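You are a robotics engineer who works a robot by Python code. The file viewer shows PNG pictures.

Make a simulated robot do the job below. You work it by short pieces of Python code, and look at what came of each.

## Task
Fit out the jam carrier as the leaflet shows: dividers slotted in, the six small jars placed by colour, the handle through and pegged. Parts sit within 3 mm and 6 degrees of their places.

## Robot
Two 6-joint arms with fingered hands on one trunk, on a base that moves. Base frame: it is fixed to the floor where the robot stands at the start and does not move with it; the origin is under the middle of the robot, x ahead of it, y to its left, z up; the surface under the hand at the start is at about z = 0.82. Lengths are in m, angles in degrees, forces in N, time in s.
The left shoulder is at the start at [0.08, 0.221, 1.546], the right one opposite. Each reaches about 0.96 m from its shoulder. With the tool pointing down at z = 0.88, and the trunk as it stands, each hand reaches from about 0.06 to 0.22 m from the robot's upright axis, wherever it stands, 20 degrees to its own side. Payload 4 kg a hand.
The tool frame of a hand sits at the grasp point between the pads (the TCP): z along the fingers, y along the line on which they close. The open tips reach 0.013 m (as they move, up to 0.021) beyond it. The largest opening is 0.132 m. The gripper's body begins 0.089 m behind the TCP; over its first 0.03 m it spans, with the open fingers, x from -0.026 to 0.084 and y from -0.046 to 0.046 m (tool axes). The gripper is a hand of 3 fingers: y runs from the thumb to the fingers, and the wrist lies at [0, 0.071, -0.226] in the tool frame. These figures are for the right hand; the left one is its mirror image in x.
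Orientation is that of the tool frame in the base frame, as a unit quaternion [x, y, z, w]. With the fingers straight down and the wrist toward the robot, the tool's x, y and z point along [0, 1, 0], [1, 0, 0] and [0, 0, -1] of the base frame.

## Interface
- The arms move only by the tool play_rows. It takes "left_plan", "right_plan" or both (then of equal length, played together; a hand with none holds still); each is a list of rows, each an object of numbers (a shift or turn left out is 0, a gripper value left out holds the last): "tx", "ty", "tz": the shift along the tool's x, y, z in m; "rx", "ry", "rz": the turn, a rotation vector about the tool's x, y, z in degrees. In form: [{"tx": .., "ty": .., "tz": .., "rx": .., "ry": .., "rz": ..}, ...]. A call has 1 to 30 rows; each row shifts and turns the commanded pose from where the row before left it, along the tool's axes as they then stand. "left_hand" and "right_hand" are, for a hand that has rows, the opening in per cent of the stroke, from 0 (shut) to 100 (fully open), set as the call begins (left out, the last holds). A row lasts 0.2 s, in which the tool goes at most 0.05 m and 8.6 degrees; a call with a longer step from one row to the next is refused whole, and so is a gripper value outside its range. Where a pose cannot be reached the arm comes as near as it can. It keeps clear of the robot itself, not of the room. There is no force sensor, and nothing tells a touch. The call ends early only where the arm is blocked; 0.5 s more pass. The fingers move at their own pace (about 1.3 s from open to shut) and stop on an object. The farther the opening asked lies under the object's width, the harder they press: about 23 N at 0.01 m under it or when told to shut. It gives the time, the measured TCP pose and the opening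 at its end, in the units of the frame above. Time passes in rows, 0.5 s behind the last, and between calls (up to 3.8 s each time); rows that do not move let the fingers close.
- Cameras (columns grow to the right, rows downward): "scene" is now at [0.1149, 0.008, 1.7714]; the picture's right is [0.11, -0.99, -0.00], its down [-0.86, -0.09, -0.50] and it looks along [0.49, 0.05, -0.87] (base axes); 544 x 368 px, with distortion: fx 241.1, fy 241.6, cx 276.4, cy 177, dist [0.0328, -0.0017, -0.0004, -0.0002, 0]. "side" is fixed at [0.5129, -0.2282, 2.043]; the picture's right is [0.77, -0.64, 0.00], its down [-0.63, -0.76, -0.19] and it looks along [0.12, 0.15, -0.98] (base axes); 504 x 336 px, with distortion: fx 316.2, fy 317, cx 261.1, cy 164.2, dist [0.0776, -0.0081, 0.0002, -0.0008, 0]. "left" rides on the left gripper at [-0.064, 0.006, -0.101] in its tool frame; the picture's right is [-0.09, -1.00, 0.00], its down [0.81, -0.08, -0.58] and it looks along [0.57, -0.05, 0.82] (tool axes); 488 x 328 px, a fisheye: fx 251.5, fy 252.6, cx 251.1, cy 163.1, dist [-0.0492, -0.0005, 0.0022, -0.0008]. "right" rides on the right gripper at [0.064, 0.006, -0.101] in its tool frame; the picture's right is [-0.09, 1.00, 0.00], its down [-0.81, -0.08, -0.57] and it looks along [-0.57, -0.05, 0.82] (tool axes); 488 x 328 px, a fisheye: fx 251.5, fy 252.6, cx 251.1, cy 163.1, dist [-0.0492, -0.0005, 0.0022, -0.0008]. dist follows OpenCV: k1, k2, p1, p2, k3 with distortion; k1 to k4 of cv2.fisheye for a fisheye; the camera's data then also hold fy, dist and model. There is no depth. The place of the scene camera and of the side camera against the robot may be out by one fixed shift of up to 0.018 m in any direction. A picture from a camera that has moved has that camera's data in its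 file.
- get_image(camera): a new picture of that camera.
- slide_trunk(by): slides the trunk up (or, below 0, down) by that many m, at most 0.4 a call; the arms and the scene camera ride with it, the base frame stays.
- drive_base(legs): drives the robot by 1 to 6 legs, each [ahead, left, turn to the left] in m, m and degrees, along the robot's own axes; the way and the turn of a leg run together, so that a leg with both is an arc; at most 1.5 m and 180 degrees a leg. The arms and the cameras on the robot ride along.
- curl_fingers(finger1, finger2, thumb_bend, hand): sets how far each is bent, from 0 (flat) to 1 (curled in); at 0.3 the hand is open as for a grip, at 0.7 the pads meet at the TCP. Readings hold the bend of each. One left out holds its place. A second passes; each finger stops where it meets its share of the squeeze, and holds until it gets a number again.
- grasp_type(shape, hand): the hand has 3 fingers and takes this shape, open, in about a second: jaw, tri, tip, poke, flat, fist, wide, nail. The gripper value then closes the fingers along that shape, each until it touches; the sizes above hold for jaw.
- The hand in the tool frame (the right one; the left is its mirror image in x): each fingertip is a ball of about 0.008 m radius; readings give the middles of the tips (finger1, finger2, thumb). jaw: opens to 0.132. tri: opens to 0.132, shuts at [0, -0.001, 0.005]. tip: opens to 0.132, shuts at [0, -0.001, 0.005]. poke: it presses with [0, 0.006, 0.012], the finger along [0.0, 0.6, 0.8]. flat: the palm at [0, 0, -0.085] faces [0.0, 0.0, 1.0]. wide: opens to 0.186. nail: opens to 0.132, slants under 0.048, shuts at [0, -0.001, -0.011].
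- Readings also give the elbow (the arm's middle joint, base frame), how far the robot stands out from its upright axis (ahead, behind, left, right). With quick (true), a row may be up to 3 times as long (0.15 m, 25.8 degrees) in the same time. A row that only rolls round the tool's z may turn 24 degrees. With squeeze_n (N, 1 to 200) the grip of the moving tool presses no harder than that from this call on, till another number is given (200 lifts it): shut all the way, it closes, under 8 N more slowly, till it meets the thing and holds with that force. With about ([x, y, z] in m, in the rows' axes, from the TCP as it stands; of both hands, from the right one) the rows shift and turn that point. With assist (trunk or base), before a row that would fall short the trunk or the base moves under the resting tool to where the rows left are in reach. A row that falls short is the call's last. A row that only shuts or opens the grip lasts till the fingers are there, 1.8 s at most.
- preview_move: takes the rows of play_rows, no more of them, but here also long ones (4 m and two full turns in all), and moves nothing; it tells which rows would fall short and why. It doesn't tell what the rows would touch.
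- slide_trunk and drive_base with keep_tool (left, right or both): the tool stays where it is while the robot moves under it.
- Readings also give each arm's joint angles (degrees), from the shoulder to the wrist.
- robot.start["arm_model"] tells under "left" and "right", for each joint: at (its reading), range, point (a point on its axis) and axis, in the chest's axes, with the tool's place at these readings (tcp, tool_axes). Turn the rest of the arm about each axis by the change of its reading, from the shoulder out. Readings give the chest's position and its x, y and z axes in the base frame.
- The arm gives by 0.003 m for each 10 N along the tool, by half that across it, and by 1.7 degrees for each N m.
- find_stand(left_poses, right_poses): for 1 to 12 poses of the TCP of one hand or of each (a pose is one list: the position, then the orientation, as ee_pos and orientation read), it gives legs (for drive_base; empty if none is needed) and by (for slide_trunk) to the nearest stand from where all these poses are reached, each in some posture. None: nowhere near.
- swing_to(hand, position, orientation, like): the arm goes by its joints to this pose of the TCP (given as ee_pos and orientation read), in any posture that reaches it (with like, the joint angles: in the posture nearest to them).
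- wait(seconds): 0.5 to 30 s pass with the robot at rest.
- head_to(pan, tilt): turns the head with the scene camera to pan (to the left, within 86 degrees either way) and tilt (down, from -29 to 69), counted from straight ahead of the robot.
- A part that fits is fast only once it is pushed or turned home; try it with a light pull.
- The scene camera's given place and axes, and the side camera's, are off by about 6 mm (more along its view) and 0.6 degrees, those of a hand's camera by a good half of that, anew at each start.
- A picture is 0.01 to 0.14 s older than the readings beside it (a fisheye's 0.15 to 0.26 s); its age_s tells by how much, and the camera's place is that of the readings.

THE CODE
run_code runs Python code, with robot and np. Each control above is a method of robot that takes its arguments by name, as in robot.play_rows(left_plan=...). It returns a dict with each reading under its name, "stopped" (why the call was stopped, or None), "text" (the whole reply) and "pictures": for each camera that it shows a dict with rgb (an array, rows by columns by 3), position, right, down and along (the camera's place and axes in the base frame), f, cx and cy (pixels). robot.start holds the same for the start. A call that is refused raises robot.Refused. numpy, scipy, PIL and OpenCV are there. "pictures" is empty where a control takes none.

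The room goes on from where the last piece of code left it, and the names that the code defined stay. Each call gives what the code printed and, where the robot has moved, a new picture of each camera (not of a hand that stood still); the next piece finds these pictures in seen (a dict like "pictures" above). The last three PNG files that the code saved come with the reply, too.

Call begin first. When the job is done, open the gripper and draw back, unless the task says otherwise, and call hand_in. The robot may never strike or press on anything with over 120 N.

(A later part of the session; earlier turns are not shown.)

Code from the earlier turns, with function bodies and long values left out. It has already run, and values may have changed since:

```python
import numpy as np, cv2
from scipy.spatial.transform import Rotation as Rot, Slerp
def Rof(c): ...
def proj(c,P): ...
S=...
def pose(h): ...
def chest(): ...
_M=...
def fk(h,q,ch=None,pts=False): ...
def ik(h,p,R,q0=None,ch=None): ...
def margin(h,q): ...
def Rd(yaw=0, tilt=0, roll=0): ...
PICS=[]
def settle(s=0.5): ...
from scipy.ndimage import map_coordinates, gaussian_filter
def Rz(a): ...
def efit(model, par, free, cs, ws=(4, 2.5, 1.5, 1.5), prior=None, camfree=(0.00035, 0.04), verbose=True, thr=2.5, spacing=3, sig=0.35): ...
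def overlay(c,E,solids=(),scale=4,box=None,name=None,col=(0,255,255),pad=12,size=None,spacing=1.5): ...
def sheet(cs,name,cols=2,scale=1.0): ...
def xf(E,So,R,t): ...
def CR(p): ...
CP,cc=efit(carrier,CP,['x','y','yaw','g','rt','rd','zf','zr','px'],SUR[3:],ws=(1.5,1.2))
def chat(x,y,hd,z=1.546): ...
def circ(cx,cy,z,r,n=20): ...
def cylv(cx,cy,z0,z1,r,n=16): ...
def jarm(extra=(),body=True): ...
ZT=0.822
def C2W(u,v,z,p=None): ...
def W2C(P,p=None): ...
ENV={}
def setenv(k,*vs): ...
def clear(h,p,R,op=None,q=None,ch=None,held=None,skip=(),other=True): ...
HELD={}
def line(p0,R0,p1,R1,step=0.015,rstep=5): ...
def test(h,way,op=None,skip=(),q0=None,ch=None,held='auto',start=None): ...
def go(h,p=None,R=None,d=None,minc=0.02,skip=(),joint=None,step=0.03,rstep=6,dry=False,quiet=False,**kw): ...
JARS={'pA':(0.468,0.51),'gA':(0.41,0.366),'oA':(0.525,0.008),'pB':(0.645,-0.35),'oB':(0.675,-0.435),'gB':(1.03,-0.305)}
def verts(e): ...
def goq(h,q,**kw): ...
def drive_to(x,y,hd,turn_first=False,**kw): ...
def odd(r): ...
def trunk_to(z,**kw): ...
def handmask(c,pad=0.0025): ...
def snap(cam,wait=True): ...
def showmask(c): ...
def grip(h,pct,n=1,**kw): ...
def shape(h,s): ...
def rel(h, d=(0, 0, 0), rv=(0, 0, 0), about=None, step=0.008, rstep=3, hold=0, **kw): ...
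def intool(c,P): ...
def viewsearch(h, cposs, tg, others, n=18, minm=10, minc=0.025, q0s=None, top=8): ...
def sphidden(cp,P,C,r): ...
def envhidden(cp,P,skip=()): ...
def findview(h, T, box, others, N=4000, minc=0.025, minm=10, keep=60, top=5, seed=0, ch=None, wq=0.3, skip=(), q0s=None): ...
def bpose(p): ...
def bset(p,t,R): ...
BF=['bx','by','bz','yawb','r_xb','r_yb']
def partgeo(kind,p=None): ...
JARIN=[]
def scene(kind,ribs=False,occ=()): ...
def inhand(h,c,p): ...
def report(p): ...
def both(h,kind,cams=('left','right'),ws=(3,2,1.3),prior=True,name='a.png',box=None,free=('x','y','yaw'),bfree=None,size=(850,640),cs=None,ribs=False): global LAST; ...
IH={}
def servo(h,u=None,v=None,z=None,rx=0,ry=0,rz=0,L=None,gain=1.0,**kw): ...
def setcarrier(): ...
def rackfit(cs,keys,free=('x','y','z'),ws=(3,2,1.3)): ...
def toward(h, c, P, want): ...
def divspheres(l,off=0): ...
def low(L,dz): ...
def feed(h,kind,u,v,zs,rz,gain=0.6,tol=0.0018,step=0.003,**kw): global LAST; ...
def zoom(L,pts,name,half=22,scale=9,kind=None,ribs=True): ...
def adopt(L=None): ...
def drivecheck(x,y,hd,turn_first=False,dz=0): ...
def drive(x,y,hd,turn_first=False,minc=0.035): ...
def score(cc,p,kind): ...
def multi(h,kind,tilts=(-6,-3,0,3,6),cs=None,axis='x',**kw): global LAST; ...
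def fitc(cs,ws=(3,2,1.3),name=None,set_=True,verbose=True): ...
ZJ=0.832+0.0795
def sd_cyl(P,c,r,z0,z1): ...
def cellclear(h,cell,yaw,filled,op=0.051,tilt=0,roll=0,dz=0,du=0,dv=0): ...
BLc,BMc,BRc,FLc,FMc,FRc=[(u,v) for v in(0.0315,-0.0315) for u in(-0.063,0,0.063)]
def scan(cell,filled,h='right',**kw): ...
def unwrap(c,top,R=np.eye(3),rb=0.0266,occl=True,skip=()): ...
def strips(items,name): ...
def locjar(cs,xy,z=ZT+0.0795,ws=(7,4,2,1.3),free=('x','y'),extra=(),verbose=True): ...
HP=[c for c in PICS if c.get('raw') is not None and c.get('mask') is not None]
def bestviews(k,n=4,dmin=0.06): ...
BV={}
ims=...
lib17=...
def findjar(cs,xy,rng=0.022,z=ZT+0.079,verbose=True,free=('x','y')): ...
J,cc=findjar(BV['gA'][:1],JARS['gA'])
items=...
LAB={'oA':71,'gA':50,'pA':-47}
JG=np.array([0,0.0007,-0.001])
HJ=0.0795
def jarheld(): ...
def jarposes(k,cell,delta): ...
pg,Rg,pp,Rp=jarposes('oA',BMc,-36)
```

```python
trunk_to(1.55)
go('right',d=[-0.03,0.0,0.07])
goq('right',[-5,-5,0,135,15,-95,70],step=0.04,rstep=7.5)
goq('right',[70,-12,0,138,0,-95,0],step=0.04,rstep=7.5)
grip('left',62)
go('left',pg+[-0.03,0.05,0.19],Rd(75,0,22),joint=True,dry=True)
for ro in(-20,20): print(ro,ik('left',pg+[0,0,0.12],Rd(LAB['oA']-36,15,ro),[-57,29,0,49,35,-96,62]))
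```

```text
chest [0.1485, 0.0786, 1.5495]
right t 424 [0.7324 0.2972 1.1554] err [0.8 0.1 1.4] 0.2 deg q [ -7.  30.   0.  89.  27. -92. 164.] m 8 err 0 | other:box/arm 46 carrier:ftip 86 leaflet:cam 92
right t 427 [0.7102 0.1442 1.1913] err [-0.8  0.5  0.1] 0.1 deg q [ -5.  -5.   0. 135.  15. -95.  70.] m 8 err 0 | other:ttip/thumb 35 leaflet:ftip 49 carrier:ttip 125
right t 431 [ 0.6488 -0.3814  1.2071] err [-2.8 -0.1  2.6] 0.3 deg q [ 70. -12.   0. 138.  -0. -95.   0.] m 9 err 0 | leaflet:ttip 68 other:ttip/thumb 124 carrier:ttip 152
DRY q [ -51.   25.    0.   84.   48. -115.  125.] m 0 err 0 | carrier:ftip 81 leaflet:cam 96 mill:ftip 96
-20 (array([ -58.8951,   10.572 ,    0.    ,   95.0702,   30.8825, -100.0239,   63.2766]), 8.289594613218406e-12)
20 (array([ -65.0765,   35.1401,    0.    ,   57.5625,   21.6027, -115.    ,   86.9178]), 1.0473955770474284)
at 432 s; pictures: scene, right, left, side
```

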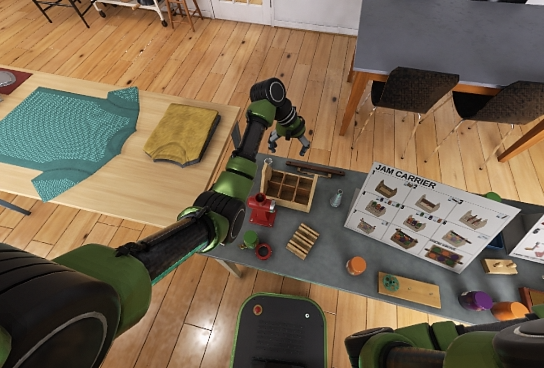

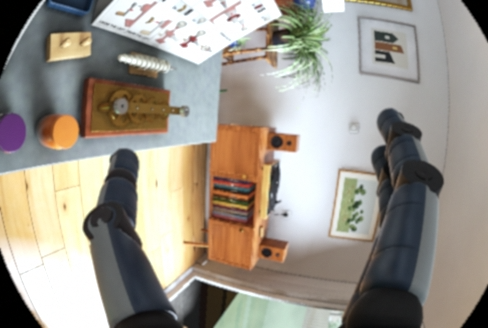

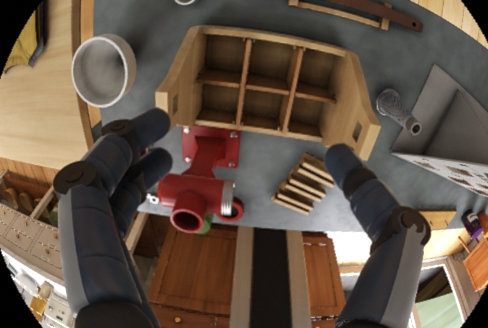

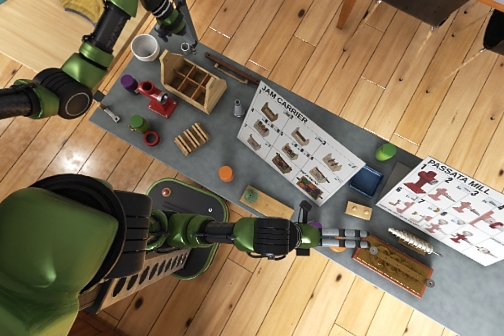

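```python
def lean(h,p,R,deg,ch=None):
    cp,cR=ch or chest(); sh=cp+cR@_M[h]['pt'][1]; d=np.array(p)-sh; d[2]=0; d/=np.linalg.norm(d)
    return Rot.from_rotvec(np.cross([0,0,-1.],d)*np.radians(deg)).as_matrix()@R
def needlean(h,p,R,q0=None,m=10,ch=None):
    for deg in range(0,61,3):
        Rl=lean(h,p,R,deg,ch); q,e=ik(h,p,Rl,q0,ch)
        if e<1 and margin(h,q)>=m: return Rl,q,deg
    raise RuntimeError('no lean')
q0=[-57,29,0,49,35,-96,62]
R1,q1,d1=needlean('left',pg+[0,0,0.16],Rg,q0); print(d1,q1)
go('left',pg+[0,0,0.16],R1,joint=q1,step=0.04,rstep=7.5); c1=snap('left')
R2,q2,d2=needlean('left',pg+[0,0,0.045],Rg,q0,7); print(d2,q2)
go('left',pg+[0,0,0.045],R2,step=0.02); c2=snap('left')
J,cc=findjar([c1,c2],JARS['oA'],0.01,free=('x','y','z'))
sheet([overlay(c,*jarm()(J,c),size=(600,500),pad=40,spacing=3) for c in cc],'a.png',2)
```

```text
24 [ -55.675    11.4915    0.       99.4867   38.7672 -104.2709   66.8188]
left t 436 [0.5256 0.0073 1.0586] err [ 1.2 -0.3 -1.9] 0.5 deg q [ -56.   11.    0.   99.   39. -104.   67.] m 11 err 0 | carrier:ftip 63 other:palm/arm 86 mill:ftip 87
0 [ -57.0949   25.9307    0.       60.9805   35.7338 -103.5555   67.3588]
left t 438 [0.5268 0.0081 0.9466] err [2.4 0.5 1.1] 0.3 deg q [ -57.   26.    0.   61.   36. -104.   67.] m 10 err 0 | oA:ttip 31 other:palm/arm 86 rack:finger 108
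n 71 med px 0.37 x=0.5246(0.0004) y=0.0085(0.0004) z=0.8998(0.0007)
at 439 s; pictures: scene, left, side, a.png
```

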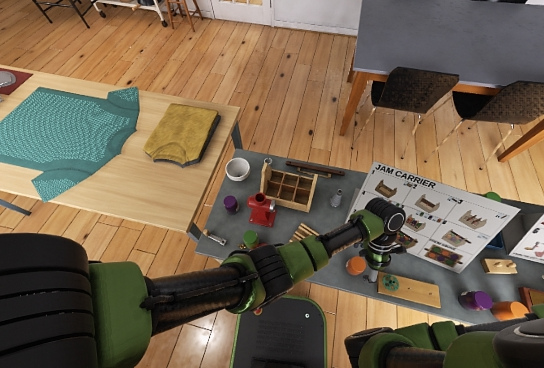

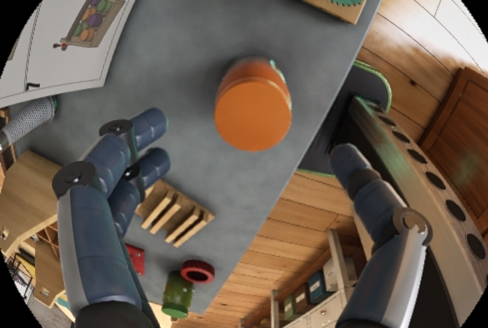

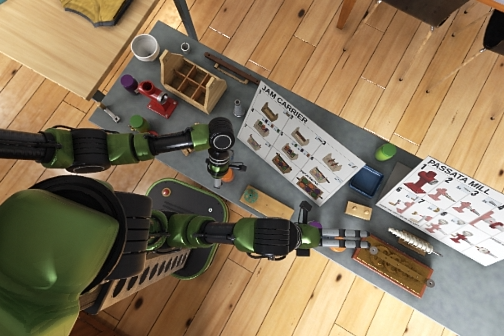

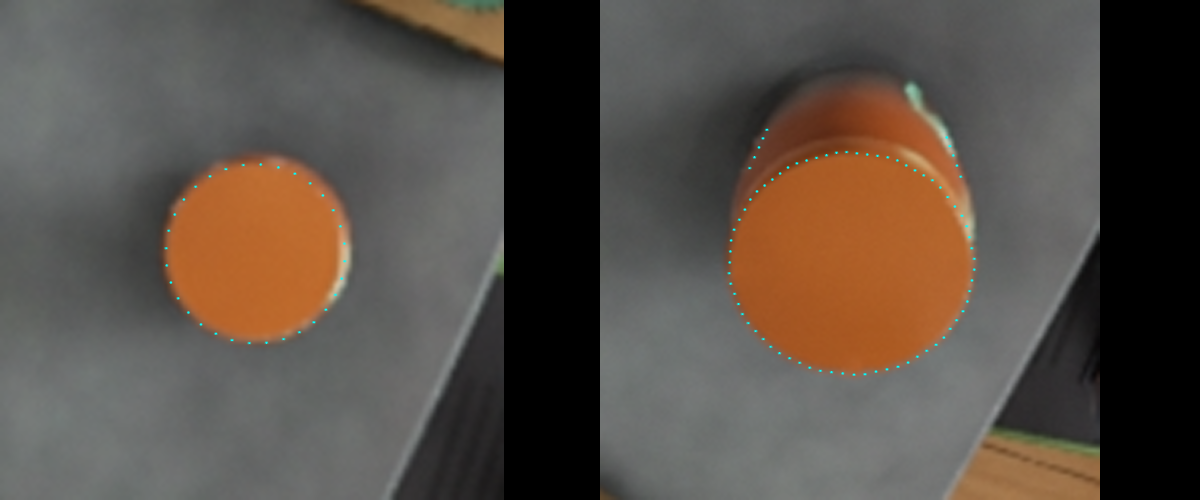

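```python
HJ=0.0785; ZJ=0.832+HJ
def jarin(h,c,xy,z=None):
    J,cc=findjar([c],xy,0.006,z=ZT+HJ if z is None else z,verbose=False); P=np.array([J['x'],J['y'],J['z']]); return J,cc[0],P,toward(h,c,P,JG)
def descend_jar(h,k,c,gap=0.004):
    J,cf,P,dd=jarin(h,c,JARS[k]); print('to go',dd)
    rel(h,dd+[0,0,gap],step=0.008)
    c=snap(h); J,cf,P,dd=jarin(h,c,P[:2]); print('to go',dd)
    rel(h,dd,step=0.004)
    c=snap(h); J,cf,P,dd=jarin(h,c,P[:2]); print('to go',dd,'jar',P); JARS[k]=tuple(P[:2])
    return c,J,cf
c,J,cf=descend_jar('left','oA',c2)
a=overlay(cf,*jarm()(J,cf),scale=3,box=(110,40,400,280),spacing=3)
grip('left',0,5); print(S['left_opening'],S['left_fingertips'])
c=snap('left'); J,cf,P,dd=jarin('left',c,JARS['oA']); print(P,intool(c,P))
sheet([a,overlay(cf,*jarm()(J,cf),scale=3,box=(110,40,400,280),spacing=3)],'a.png')
```

```text
to go [-0.0019  0.0003 -0.047 ]
to go [-0.0001  0.0007 -0.0037]
to go [-0.0003  0.0001  0.0007] jar [0.5242 0.0088 0.9005]
0.0411 [[-0.0115, 0.028, 0.0046], [0.0118, 0.0284, 0.0053], [0.0002, -0.0289, 0.0025]]
[0.5245 0.0096 0.9005] [ 0.0007  0.001  -0.0023]
at 445 s; pictures: scene, left, side, a.png
```

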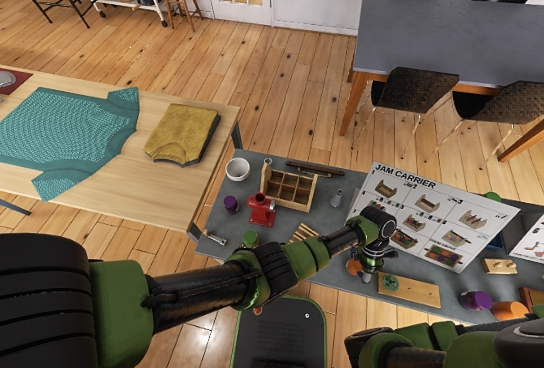

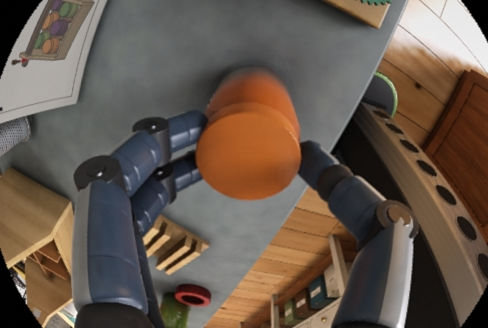

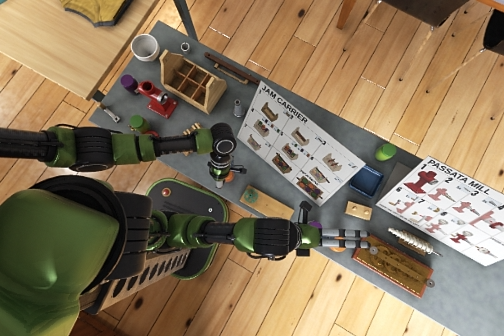

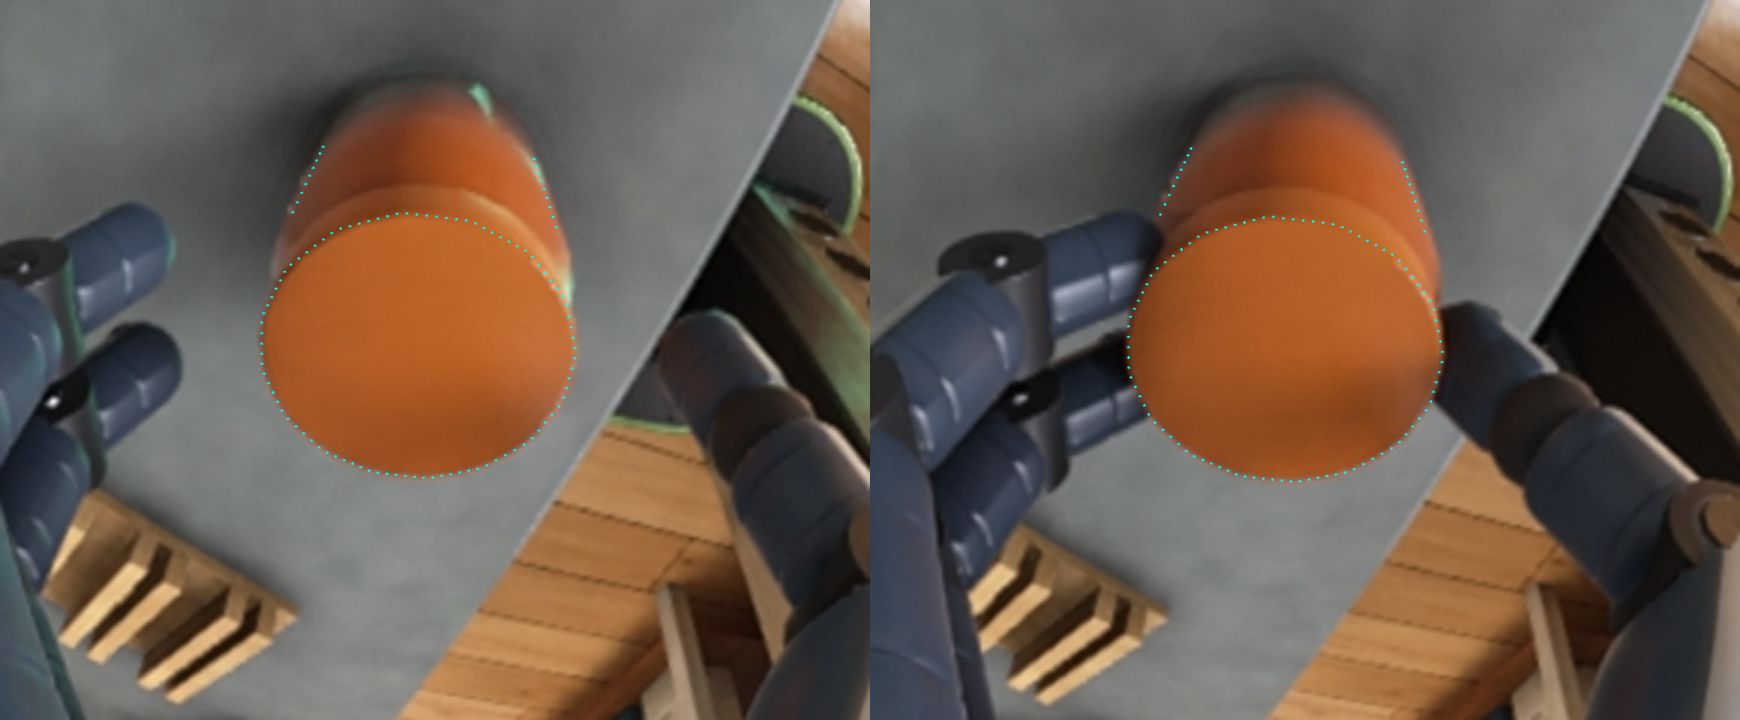

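```python
lib18=r'''
def jargeo(t,R,c):
    E=circ(0,0,0,0.0245,16); So=[cylv(0,0,-0.012,0,0.0242),cylv(0,0,-HJ+0.004,-0.024,0.0261)]
    cl=R.T@(np.array(c['position'])-t); d=np.hypot(cl[0],cl[1]); rb=0.0266
    a0=np.arctan2(cl[1],cl[0]); da=np.arccos(rb/d) if d>rb*1.3 else 0
    for s in(-1,1):
        x,y=rb*np.cos(a0+s*da),rb*np.sin(a0+s*da); E.append((np.array([x,y,-HJ+0.008]),np.array([x,y,-0.026 if da else -HJ+0.0081])))
    return xf(E,So,R,t)
_scene0=scene if '_scene0' not in globals() else _scene0
def scene(kind,ribs=False,occ=()):
    if kind!='jar': return _scene0(kind,ribs,occ)
    base=_scene0(None,ribs,occ); cache={}
    def m(p,c):
        key=(p['x'],p['y'],p['yaw'])
        if key not in cache: cache.clear(); cache[key]=base(p)
        E,So=cache[key]; e,s=jargeo(*bpose(p),c); return E+e,So+s
    m.percam=True
    return m
def bothj(h,cams=('left','right'),ws=(3,2,1.3),name='a.png',cs=None,sr=2.0,free=('x','y','yaw')):
    global LAST
    if cs is None: settle(); cs=[snap(k,False) for k in cams]
    ch=[c for c in cs if c['cam']==h]; tp,tR=ch[0]['tool'] if ch else pose(h)
    p=bset(CP,tp+tR@IH[h][0],tR@IH[h][1])
    pr={k:(p[k],s) for k,s in zip(BF,(0.002,0.002,0.001,0.01,sr,sr))}
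    p,cc=efit(scene('jar'),p,list(free)+BF,cs,ws=ws,prior=pr,verbose=False)
    u,a=report(p); t,R=bpose(p); b=W2C(t-R[:,2]*HJ,p)
    cf=[c for c in cc if c['cam']==h][0]; dR=Rof(cf)@Rof(ch[0]).T; tR2=dR@tR; tp2=np.array(cf['position'])+dR@(tp-ch[0]['position'])
    ih=(tR2.T@(t-tp2),tR2.T@R)
    print('  foot mm',(b*1000).round(1),'| carrier d',round((p['x']-CP['x'])*1000,1),round((p['y']-CP['y'])*1000,1),'%.2f'%(p['yaw']-CP['yaw']),'| in hand change mm',((ih[0]-IH[h][0])*1000).round(1),'deg',Rot.from_matrix(ih[1]@IH[h][1].T).as_rotvec(degrees=True).round(1),'open',S[h+'_opening'])
    if name: sheet([overlay(c,*scene('jar')(p,c),size=(850,640),spacing=3) for c in cc],name,2)
    LAST=dict(p=p,cc=cc,ih=ih,u=u,a=a,cs=cs,foot=b); return LAST
def jarhold(h,c):
    # pose of the held jar from the hand's own camera alone
    tp,tR=c['tool']; p=bset({},tp+tR@IH[h][0],tR@IH[h][1])
    def m(p,c): return jargeo(*bpose(p),c)
    m.percam=True
    p,cc=efit(m,p,BF,[c],ws=(3,2,1.3),prior={k:(p[k],s) for k,s in zip(BF,(0.002,0.002,0.002,0.01,3,3))},camfree=None,verbose=False)
    t,R=bpose(p); ih=(tR.T@(t-tp),tR.T@R)
    print('held: change mm',((ih[0]-IH[h][0])*1000).round(1),'deg',Rot.from_matrix(ih[1]@IH[h][1].T).as_rotvec(degrees=True).round(1),'open',S[h+'_opening'])
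    return ih,overlay(c,*m(p,c),scale=3,box=(110,40,400,280),spacing=3)
'''
open('lib18.py','w').write(lib18); exec(lib18)
IH['left']=(intool(c,P),c['tool'][1].T@Rz(LAB['oA']))
rel('left',[0,0,0.015],step=0.004); ENV.pop('oA'); HELD['left']=jarheld()
ih,a=jarhold('left',snap('left'))
if np.abs(ih[0]-IH['left'][0]).max()<0.003:
    go('left',pg+[0,0,0.05],Rd(60,1),minc=0.01,step=0.015)
    go('left',pg+[0,0.02,0.19],Rd(105,1),step=0.02)
    go('left',pp+[0,0,0.19],Rp,step=0.025)
    ih,b=jarhold('left',snap('left')); sheet([a,b],'a.png')
```

```text
held: change mm [-0.4  0.4 -0.8] deg [ 0.8 -1.4 -0. ] open 0.0411
left t 449 [0.5252 0.0083 0.9501] err [ 0.8  0.7 -0.4] 0.3 deg q [-56.  20.   0.  70.  39. -92.  89.] m 16 err 0 | table:held 11 other:arm/arm 90 rack:finger 107
left t 451 [0.5253 0.0262 1.093 ] err [ 0.9 -1.4  2.5] 0.2 deg q [-56.  14.   0. 103.  27. -88. 140.] m 23 err 0 | table:held 47 other:box/arm 95 rack:finger 108
left t 455 [0.6839 0.3812 1.099 ] err [-2.4  1.6 -1.5] 0.6 deg q [-18.  25.   0.  88.  18. -78. 154.] m 18 err 0 | carrier:held 28 mill:held 55 cone:held 90
held: change mm [-1.1 -0.3 -1.4] deg [ 0.1 -0.7 -0. ] open 0.0414
at 455 s; pictures: scene, left, side, a.png
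```

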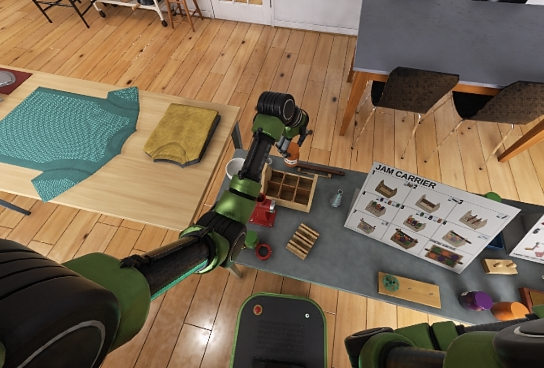

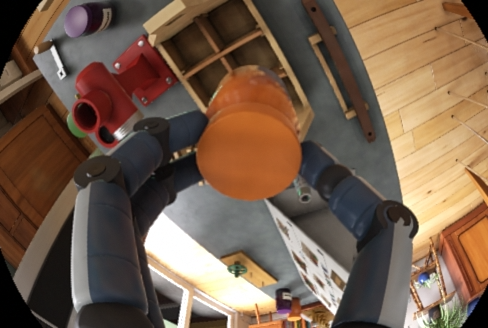

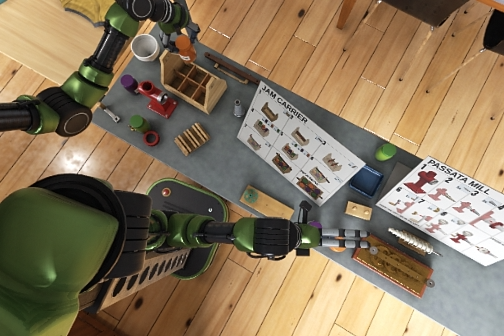

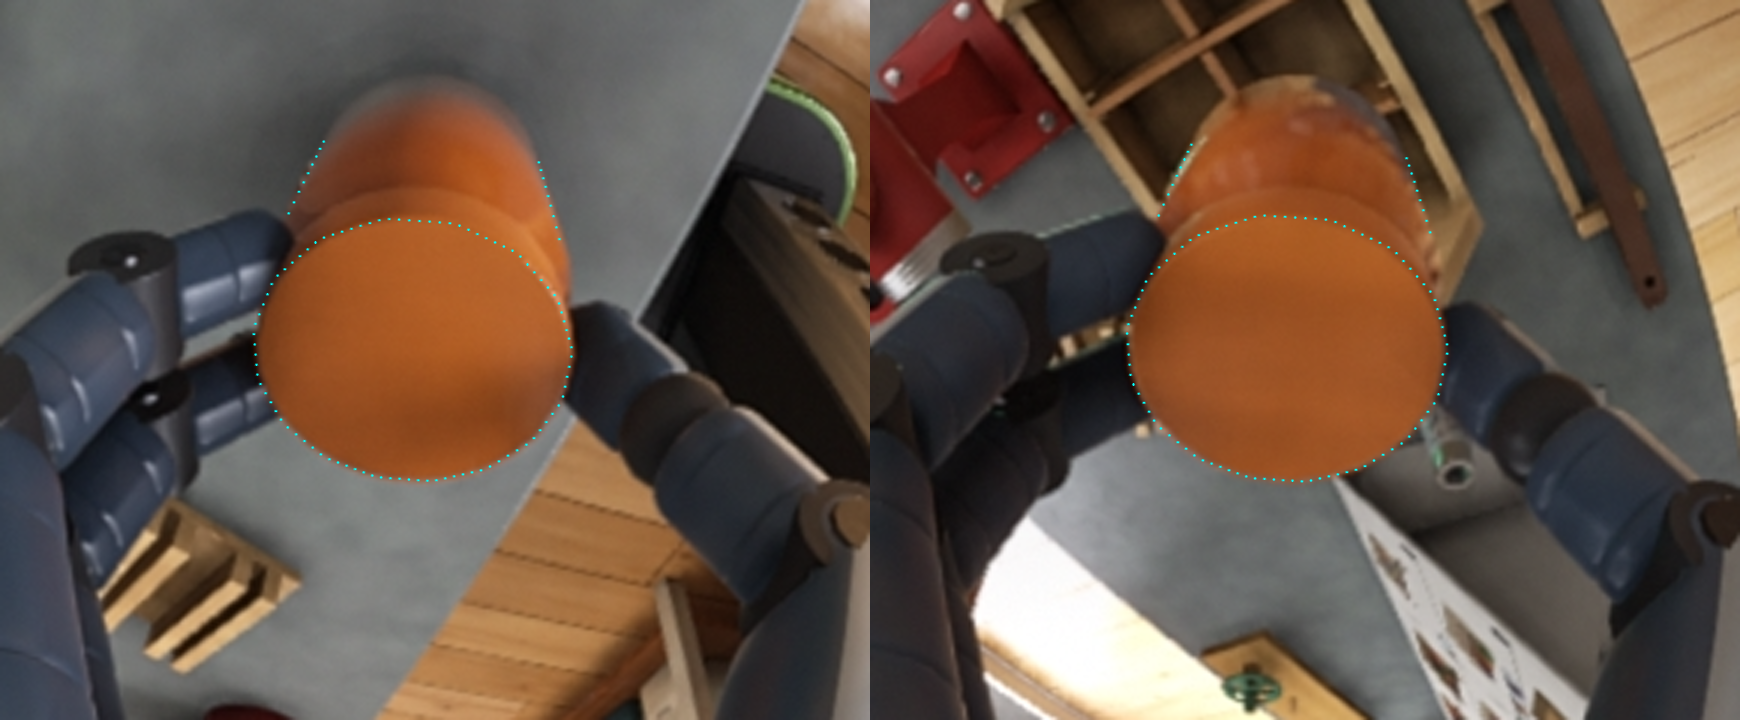

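```python
grip('right',100)
T=[C2W(*a) for a in((0,0.004,0.93),(0.027,0.03,0.93),(-0.027,0.03,0.93),(0,0.004,0.955),(0.03,0.0,0.889),(-0.03,0.0,0.889),(0.03,0.05,0.889),(0,0.005,0.905))]
oth=[(pp+[0,0,z],Rp) for z in(0.19,0.12,0,0.07)]
VS=findview('right',T,[(0.0,0.14),(-0.26,-0.12),(0.96,1.1)],oth,minc=0.03,wq=0.15)
```

```text
0 s 0.89 xxxxxxxx cam [ 0.091 -0.151  1.056] [ -6. -11.   0.  91.  54. -56. -30.] other: 35 carrier:thumb 42
1 s 0.87 xxxxxxxx cam [ 0.056 -0.171  1.059] [-23. -16.   0. 106.   8. -58.  17.] other: 36 in1:ttip 38
2 s 0.85 xxxxxxxx cam [ 0.079 -0.202  0.999] [-11. -10.   0.  88.  39. -61. -45.] rack:ttip 34 mill:ttip 38
3 s 0.85 xxxxxxxx cam [ 0.012 -0.215  0.988] [-33. -12.   0.  94.  -1. -49.   5.] mill:ttip 33 rack:thumb 38
4 s 0.85 xxxxxxxx cam [ 0.045 -0.204  1.023] [-20. -11.   0.  97.  23. -65. -16.] mill:ftip 36 other: 39
at 456 s; pictures: scene, side
```

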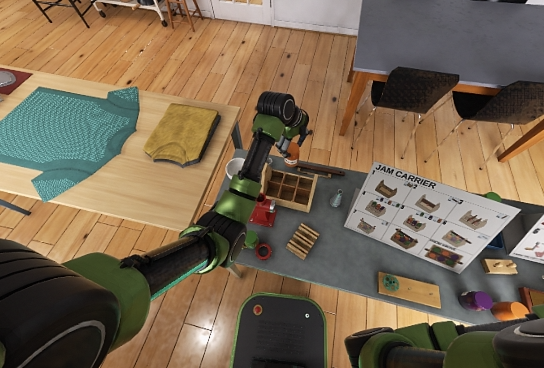

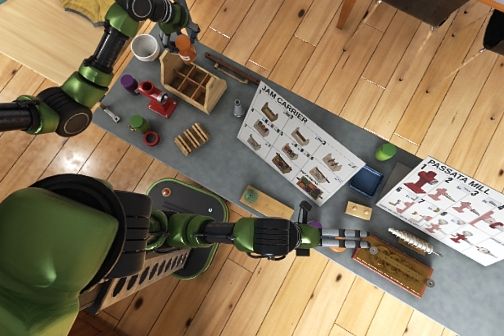

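```python
lib19=r'''
def jsweep(h,qa,qb,n=None,op=None,skip=()):
    n=n or max(3,int(np.abs((qb-qa)*[1.5,1.5,1,1.5,1,1,.7]).max()/4)); m=9
    for s in np.linspace(0,1,n+1):
        q=qa+(qb-qa)*s; p,R=fk(h,q); m=min(m,min(v[0] for v in clear(h,p,R,op,q,None,HELD.get(h),skip).values()))
    return m
def travel(h,p,R,q,minc=0.03,seed=0,dry=False,step=0.04,rstep=7.5):
    q0=np.array(S[h+'_joint angles'],float); q1,e=ik(h,p,R,q); assert e<1
    ends=min(jsweep(h,q0,q0,1),jsweep(h,q1,q1,1)); need=min(minc,ends-0.004)
    def ups(q):
        p_,R_=fk(h,q); out=[]
        for d in([0,0,.05],-R_[:,2]*.06,[0,0,.1],-R_[:,2]*.08+[0,0,.05],[0,0,.16],-R_[:,2]*.08+[0,0,.12]):
            for deg in(0,15,30):
                qq,e=ik(h,p_+d,lean(h,p_,R_,deg),q)
                if e<1 and margin(h,qq)>6: out.append(qq); break
        return [a for a in out if jsweep(h,q,a)>=need]
    route=None
    if jsweep(h,q0,q1)>=need: route=[]
    else:
        A=[q0]+ups(q0); B=[q1]+ups(q1); pairs=sorted([(i+j,i,j) for i in range(len(A)) for j in range(len(B))])[1:]
        for _,i,j in pairs:
            if jsweep(h,A[i],B[j])>=(minc if i and j else need): route=([A[i]] if i else [])+([B[j]] if j else []); break
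        if route is None:
            rng=np.random.default_rng(seed)
            for it in range(150):
                i,j=rng.integers(len(A)),rng.integers(len(B)); v=(A[i]+B[j])/2+rng.normal(0,1,7)*[18,15,0,18,15,12,20]
                if margin(h,v)<8 or abs(v[5])<25: continue
                if jsweep(h,v,v,1)>minc and jsweep(h,A[i],v)>=need and jsweep(h,v,B[j])>=need: route=([A[i]] if i else [])+[v]+([B[j]] if j else []); break
    if route is None: raise RuntimeError('no route')
    if dry: print('route',[v.round(0) for v in route]); return
    for v in route: goq(h,v,minc=need-0.008,step=step,rstep=rstep,quiet=True)
    return go(h,p,R,joint=q1,minc=need-0.008,step=step,rstep=rstep)
def goq(h,q,**kw):
    p,R=fk(h,np.array(q,float)); return go(h,p,R,joint=np.array(q,float),**kw)
def travelq(h,q,**kw):
    q=np.array(q,float); return travel(h,*fk(h,q),q,**kw)
def labelangle(c,t,R,skip=()):
    # azimuth of the label's middle in the jar's own axes
    im,w=unwrap(c,t,R,skip=skip); a=im[21:42].astype(float); ok=(w[21:42]>0)
    wh=np.where(ok,a.min(2),np.nan)
    with np.errstate(all='ignore'):
        import warnings; warnings.simplefilter('ignore'); prof=np.nanpercentile(wh,75,axis=0); prof[ok.sum(0)<5]=np.nan
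    d=np.roll(prof,-3)-np.roll(prof,3); up,dn=np.nanargmax(d),np.nanargmin(d)
    f=lambda x:(x+180)%360-180
    print('label edges: rise %d (%.0f) fall %d (%.0f) -> middle by rise %.0f, by fall %.0f'%(f(up),d[up],f(dn),d[dn],f(up+55),f(dn-55)))
    return np.roll(im,180,1)
'''
open('lib19.py','w').write(lib19); exec(lib19)
travel('right',*VS[4])
go('left',pp+[0,0,0.068],Rp,minc=0.005,step=0.02)
r=bothj('left')
t,R=bpose(r['p']); strips([('label, 180 = aimed',labelangle(r['cc'][1],t,R))],'b.png')
```

```text
right t 461 [0.5603 0.3199 0.9604] err [-0.4  0.5  1.3] 0.4 deg q [-20. -12.   0.  97.  23. -65. -16.] m 40 err 0 | mill:ftip 36 rack:ttip 42 carrier:ftip 47
left t 464 [0.6866 0.3784 0.9764] err [ 0.3 -1.2 -2.1] 0.3 deg q [-18.  22.   0.  72.  20. -61. 148.] m 18 err 0 | in0:held 10 in1:held 10 in2:held 10
part in carrier: u 0.1 v 31.2 z 980.4 mm | rx 0.31 ry 0.73 rz -90.05
  foot mm [  0.6  32.2 901.9] | carrier d -0.0 -0.9 -0.08 | in hand change mm [-0.9 -0.  -1.1] deg [ 0.4 -0.4  0. ] open 0.0414
label edges: rise -55 (26) fall 57 (-63) -> middle by rise 0, by fall 2
at 465 s; pictures: scene, right, left, side, a.png, b.png
```

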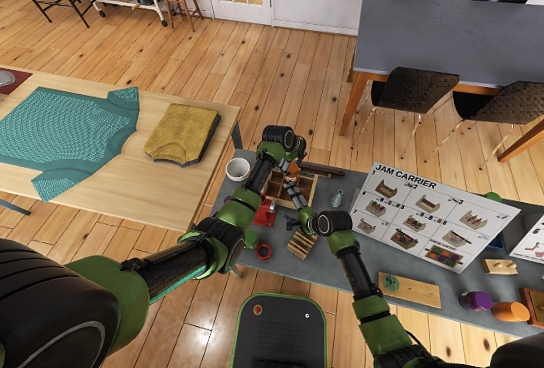

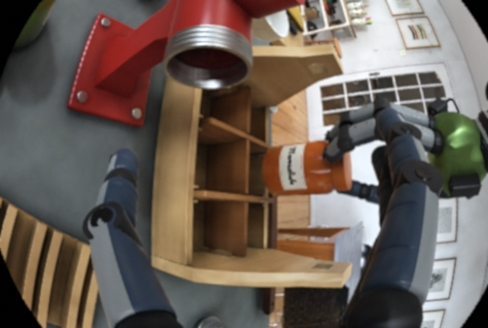

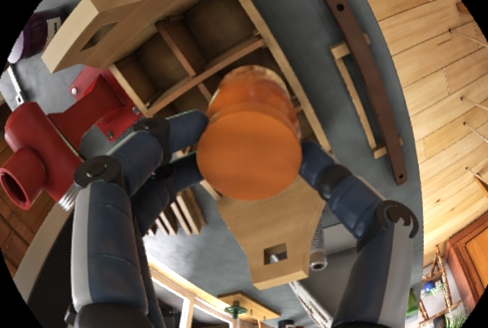

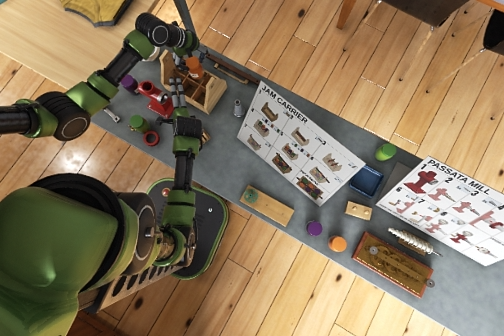

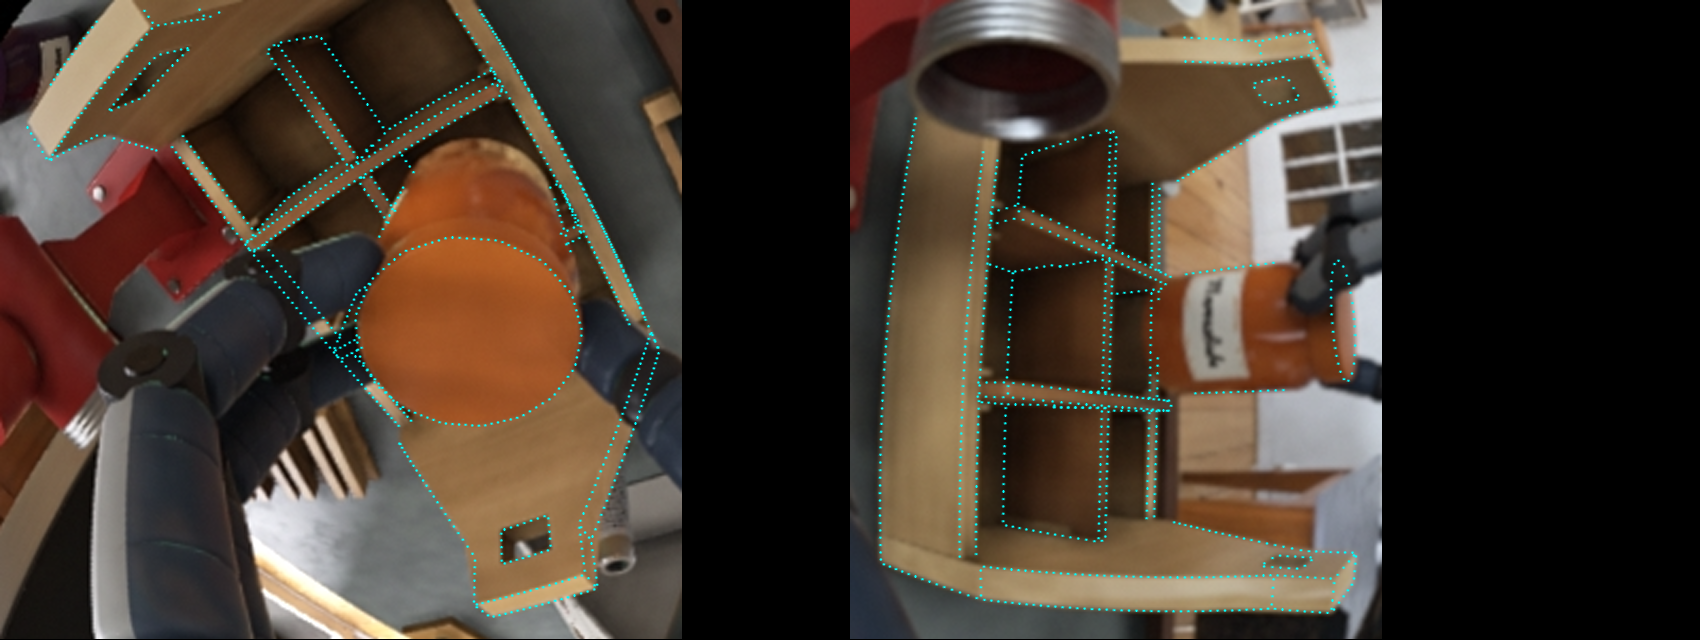

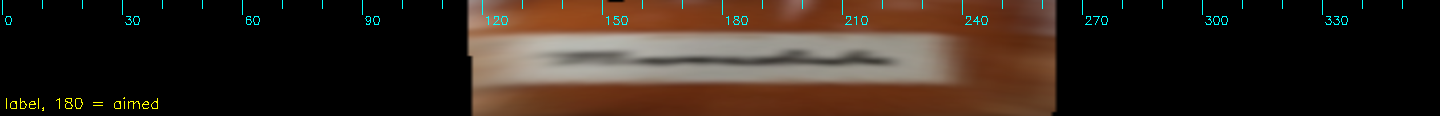

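```python
IH['left']=r['ih']
def feedj(h,cell,zs,rz=-90,gain=0.8,cams=('left','right')):
    for z in zs:
        L=LAST; mid=(L['u']*0.3+L['foot']*0.7); cu=L['u']; a=L['a']
        servo(h,cu[0]+gain*(cell[0]-mid[0]),cu[1]+gain*(cell[1]-mid[1]),z,rx=None,ry=None,rz=rz,step=0.006)
        r=bothj(h,cams,ws=(2,1.3))
        if r['u'][2]-z>0.0025 or np.abs(r['ih'][0]-IH[h][0]).max()>0.002 or Rot.from_matrix(r['ih'][1]@IH[h][1].T).magnitude()>0.045: print('CHECK'); return False
    return True
ok=feedj('left',BMc,[0.958,0.935,0.914]); print(ok)
```

```text
-> move mm (u,v,z) [ -0.3  -0.4 -22.4] rot [ 0.   -0.    0.05]
part in carrier: u -0.9 v 30.2 z 958.0 mm | rx 0.82 ry 0.71 rz -90.07
  foot mm [  0.3  31.2 879.6] | carrier d 0.1 -1.1 -0.11 | in hand change mm [ 0.  -0.  -0.1] deg [0.2 0.4 0. ] open 0.0414
  -> move mm (u,v,z) [  0.1   0.5 -23. ] rot [-0.   -0.    0.07]
part in carrier: u -1.0 v 30.7 z 936.2 mm | rx 0.54 ry 0.56 rz -90.03
  foot mm [ -0.2  31.4 857.7] | carrier d 0.1 -0.7 -0.09 | in hand change mm [-0.1 -0.2 -0.3] deg [-0.   0.3  0. ] open 0.0414
  -> move mm (u,v,z) [  0.4   0.2 -22.2] rot [ 0.   -0.    0.03]
part in carrier: u -1.3 v 31.8 z 913.9 mm | rx -0.02 ry 0.17 rz -89.57
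  foot mm [ -1.3  32.  835.4] | carrier d -0.7 -1.0 -0.02 | in hand change mm [-0.1 -0.1 -0.4] deg [-0.1  0.3  0. ] open 0.0414
True
at 470 s; pictures: scene, left, side, a.png
```

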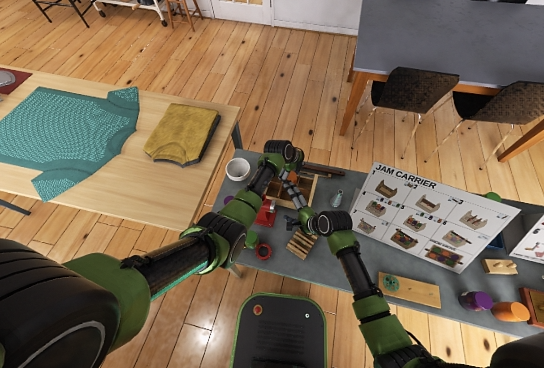

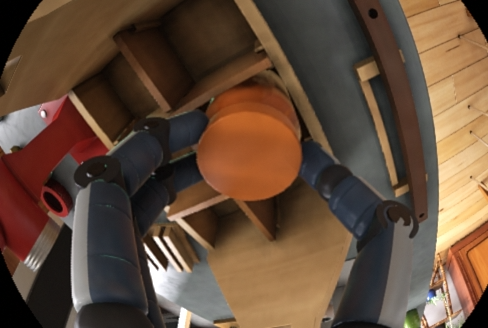

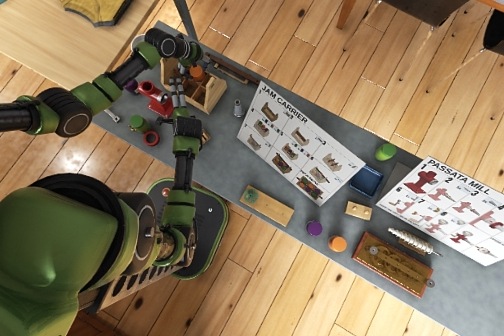

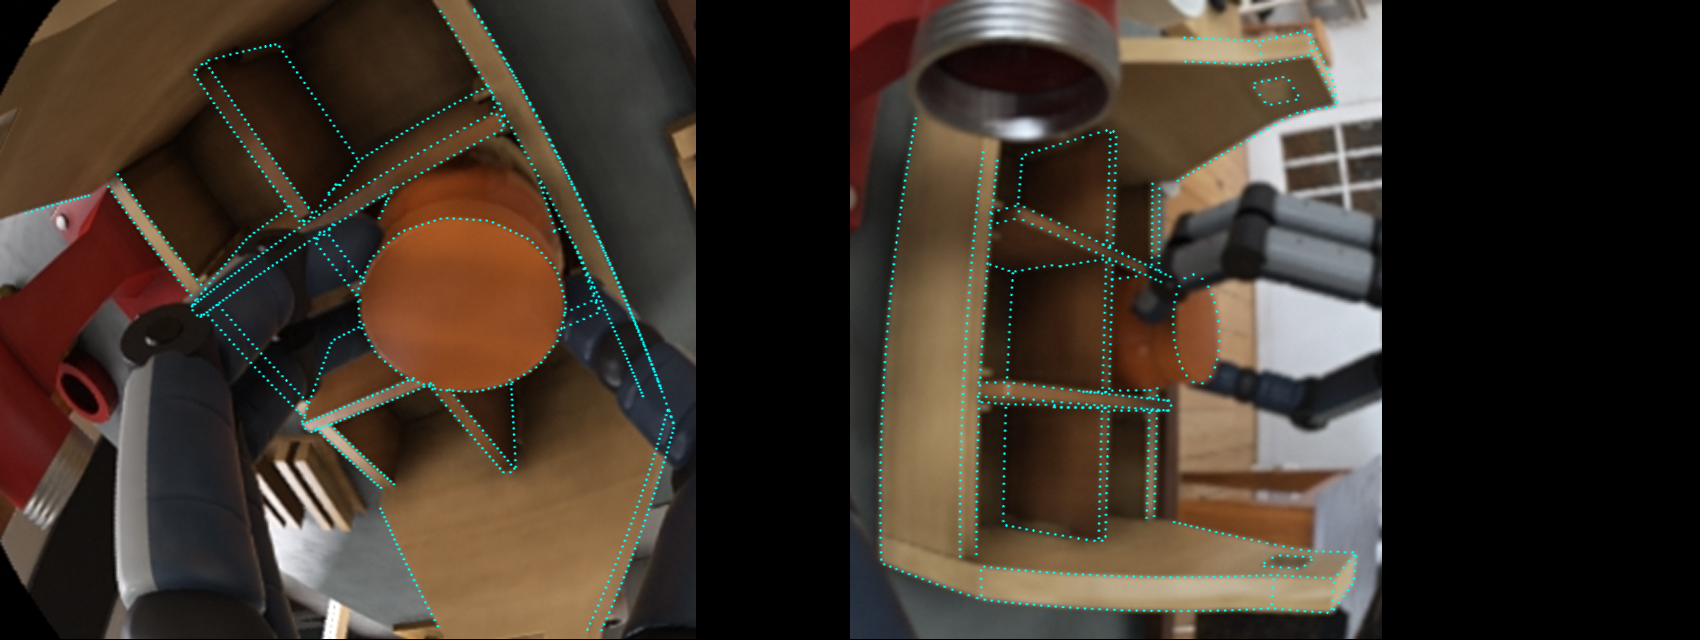

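```python
adopt()
def fitplaced(cs,cell,z=None,free=('x','y','yaw'),name='a.png',ws=(2.5,1.5,1.2)):
    global LAST
    p=bset(CP,C2W(*cell,ZJ if z is None else z),np.eye(3))
    p,cc=efit(scene('jar'),p,list(free)+['bx','by','bz'],cs,ws=ws,prior={'bz':(p['bz'],0.002)},verbose=False); u=W2C(bpose(p)[0],p)
    print('jar top in carrier mm',(u*1000).round(1),'off',((u[:2]-cell)*1000).round(1),'| carrier',round(p['x'],4),round(p['y'],4),round(p['yaw'],2))
    if name: sheet([overlay(c,*scene('jar')(p,c),size=(850,640),spacing=3) for c in cc],name,2)
    LAST=dict(p=p,cc=cc,u=u); return u
rel('left',CR(CP)@[0.0011,-0.0003,-0.002],step=0.002)
r=bothj('left',ws=(2,1.3),name=None)
rel('left',CR(CP)@[0.5*(0-r['foot'][0]),0.5*(0.0315-r['foot'][1]),-0.0022],step=0.002)
r=bothj('left',ws=(2,1.3),name=None)
grip('left',43,3); HELD.pop('left')
rel('left',[0,0,0.03],step=0.006)
settle(); cs=[snap('left',False),snap('right',False)]; fitplaced(cs,BMc)
```

```text
part in carrier: u -0.3 v 31.8 z 912.8 mm | rx 0.03 ry 0.63 rz -89.53
  foot mm [ -0.2  32.7 834.3] | carrier d 0.3 -0.1 -0.09 | in hand change mm [ 0.  -0.1 -0.4] deg [0.2 0.1 0. ] open 0.0414
part in carrier: u 0.0 v 31.4 z 912.7 mm | rx 0.03 ry 1.09 rz -89.54
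  foot mm [  0.   32.9 834.2] | carrier d 0.7 0.0 -0.04 | in hand change mm [-0.   0.  -0.7] deg [ 0.5 -0.1  0. ] open 0.0414
jar top in carrier mm [  0.3  31.6 912.6] off [0.3 0.1] | carrier 0.655 0.3688 18.44
at 475 s; pictures: scene, left, side, a.png
```

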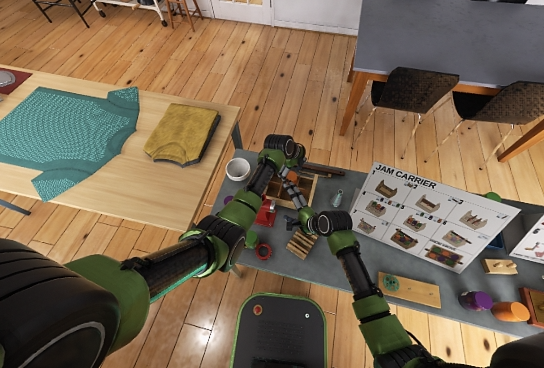

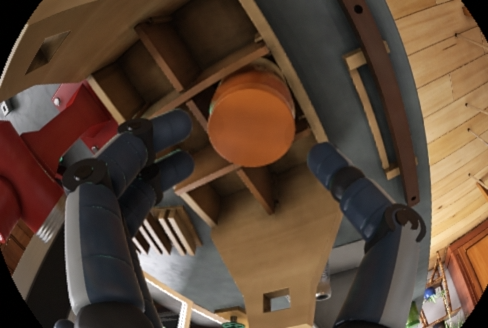

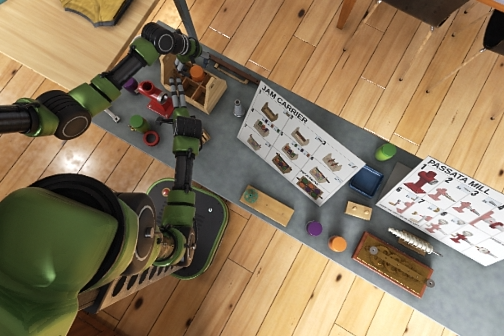

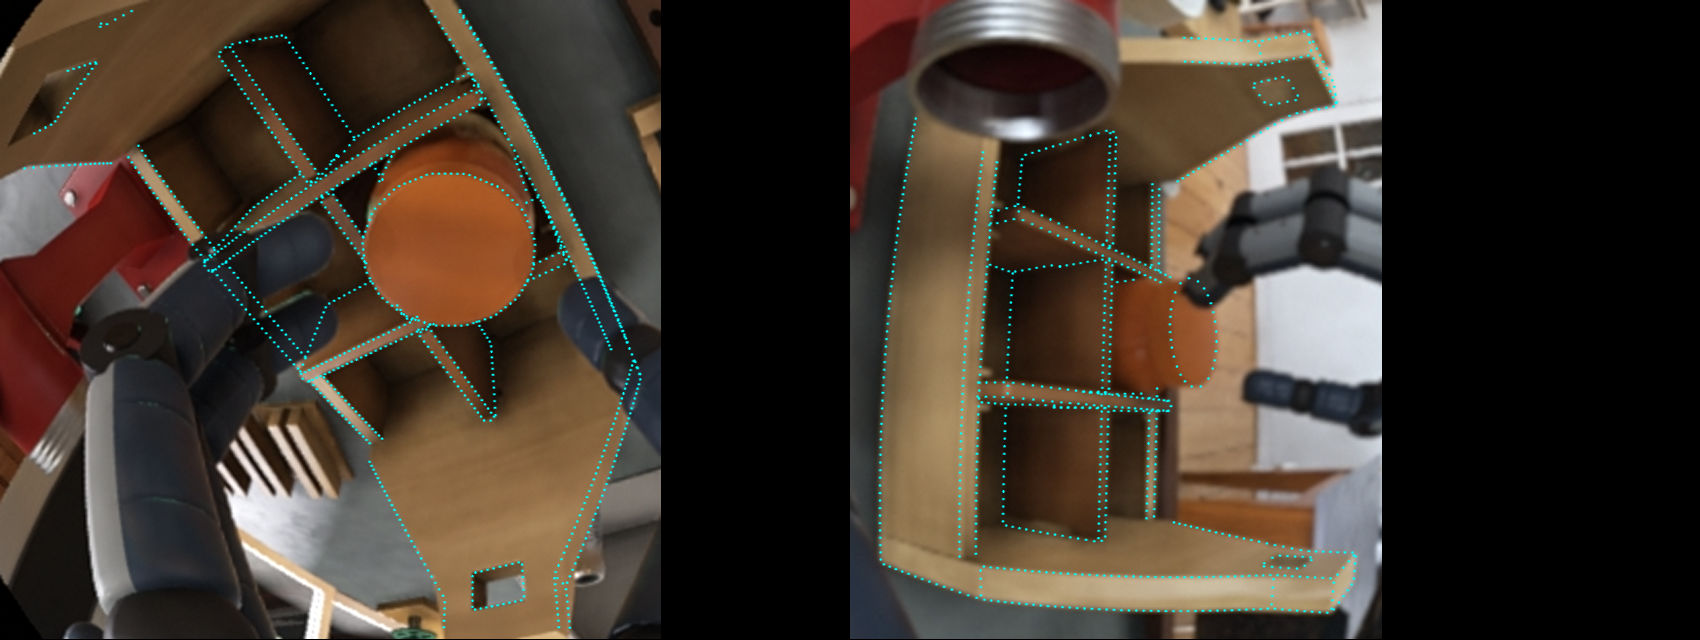

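```python
adopt(); ZJ=0.9122; JARIN.append(BMc); setcarrier()
go('left',d=[0,0,0.14],minc=0.005)
travelq('left',[35,0,0,128,10,-95,60])
for k,cell,dl,q0 in(('pA',BRc,-10,[-50,30,0,60,30,-70,110]),('gA',BLc,10,[-50,20,0,60,10,-100,30])):
    pg,Rg,pp,Rp=jarposes(k,cell,dl)
    for b in((0.1466,0.0768,28,1.5),(0.1466,0.0768,28,1.55),(0.12,0.04,35,1.585)):
        ch=chat(*b); print(k,b)
        test('right',[(pg,Rg)],op=0.07,skip=(k,),ch=ch,start=(pg+[0,0,0.035],Rg),q0=q0)
        test('right',[(pp,Rp)],op=0.05,ch=ch,start=(pp+[0,0,0.18],Rp),q0=[-20,20,0,70,-30,-80,-140],held=None)
```

```text
left t 477 [0.6852 0.3796 1.0758] err [ 0.2  1.1 -1.1] 0.2 deg q [-18.  24.   0.  86.  17. -76. 154.] m 18 err 0 | jin0:ttip 12 in1:ttip 37 other:finger/ftip 38
left t 481 [0.2995 0.7659 1.1864] err [ 0.7  0.4 -1.7] 0.3 deg q [ 35.   0.   0. 128.  10. -95.  60.] m 18 err 0 | other:ftip/ftip 66 carrier:ttip 75 mill:finger 85
pA (0.1466, 0.0768, 28, 1.5)
   [0.462 0.521 0.899] q [-44.  35.   0.  47.  35. -60. 117.] m 45  mill:finger 11 carrier:finger 42 table:ttip 65
   [0.706 0.319 0.911] q [ -23.   20.    0.   72.  -28.  -64. -132.] m 26  carrier:palm 8 in0:ftip 12 in1:ftip 12
pA (0.1466, 0.0768, 28, 1.55)
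   [0.462 0.521 0.899] q [-44.  42.   0.  24.  42. -48. 105.] m 22  mill:finger 11 carrier:finger 42 table:ttip 65
   [0.706 0.319 0.911] q [ -23.   21.    0.   62.  -30.  -56. -127.] m 30  carrier:palm 8 in0:ftip 12 in1:ftip 12
pA (0.12, 0.04, 35, 1.585)
   [0.462 0.521 0.899] q [-37.  45.   0.  12.  50. -38.  93.] m 10 ERR 24 mill:finger 11 carrier:finger 42 table:ttip 65
   [0.706 0.319 0.911] q [ -16.   28.    0.   46.  -35.  -48. -120.] m 34  carrier:palm 8 in0:ftip 12 in1:ftip 12
gA (0.1466, 0.0768, 28, 1.5)
   [0.393 0.371 0.899] q [ -51.   22.    0.   63.   14. -115.   23.] m 0 ERR 67 mill:arm 23 ring:ttip 42 table:ttip 65
   [0.666 0.439 0.911] q [ -31.   32.    0.   53.  -24.  -53. -140.] m 20  carrier:palm 8 in0:ftip 12 in2:ftip 12
gA (0.1466, 0.0768, 28, 1.55)
   [0.393 0.371 0.899] q [ -50.   26.    0.   53.   13. -115.   20.] m 0 ERR 33 mill:arm 23 ring:ttip 42 table:ttip 65
   [0.666 0.439 0.911] q [ -31.   36.    0.   37.  -28.  -43. -133.] m 23  carrier:palm 8 in0:ftip 12 in2:ftip 12
gA (0.12, 0.04, 35, 1.585)
   [0.393 0.371 0.899] q [ -42.   34.    0.   33.   11. -104.   16.] m 1  mill:arm 24 ring:ttip 42 table:ttip 65
   [0.666 0.439 0.911] q [ -24.   46.    0.   12.  -42.  -28. -117.] m 10 ERR 14 carrier:palm 8 in0:ftip 12 in2:ftip 12
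at 481 s; pictures: scene, left, side
```

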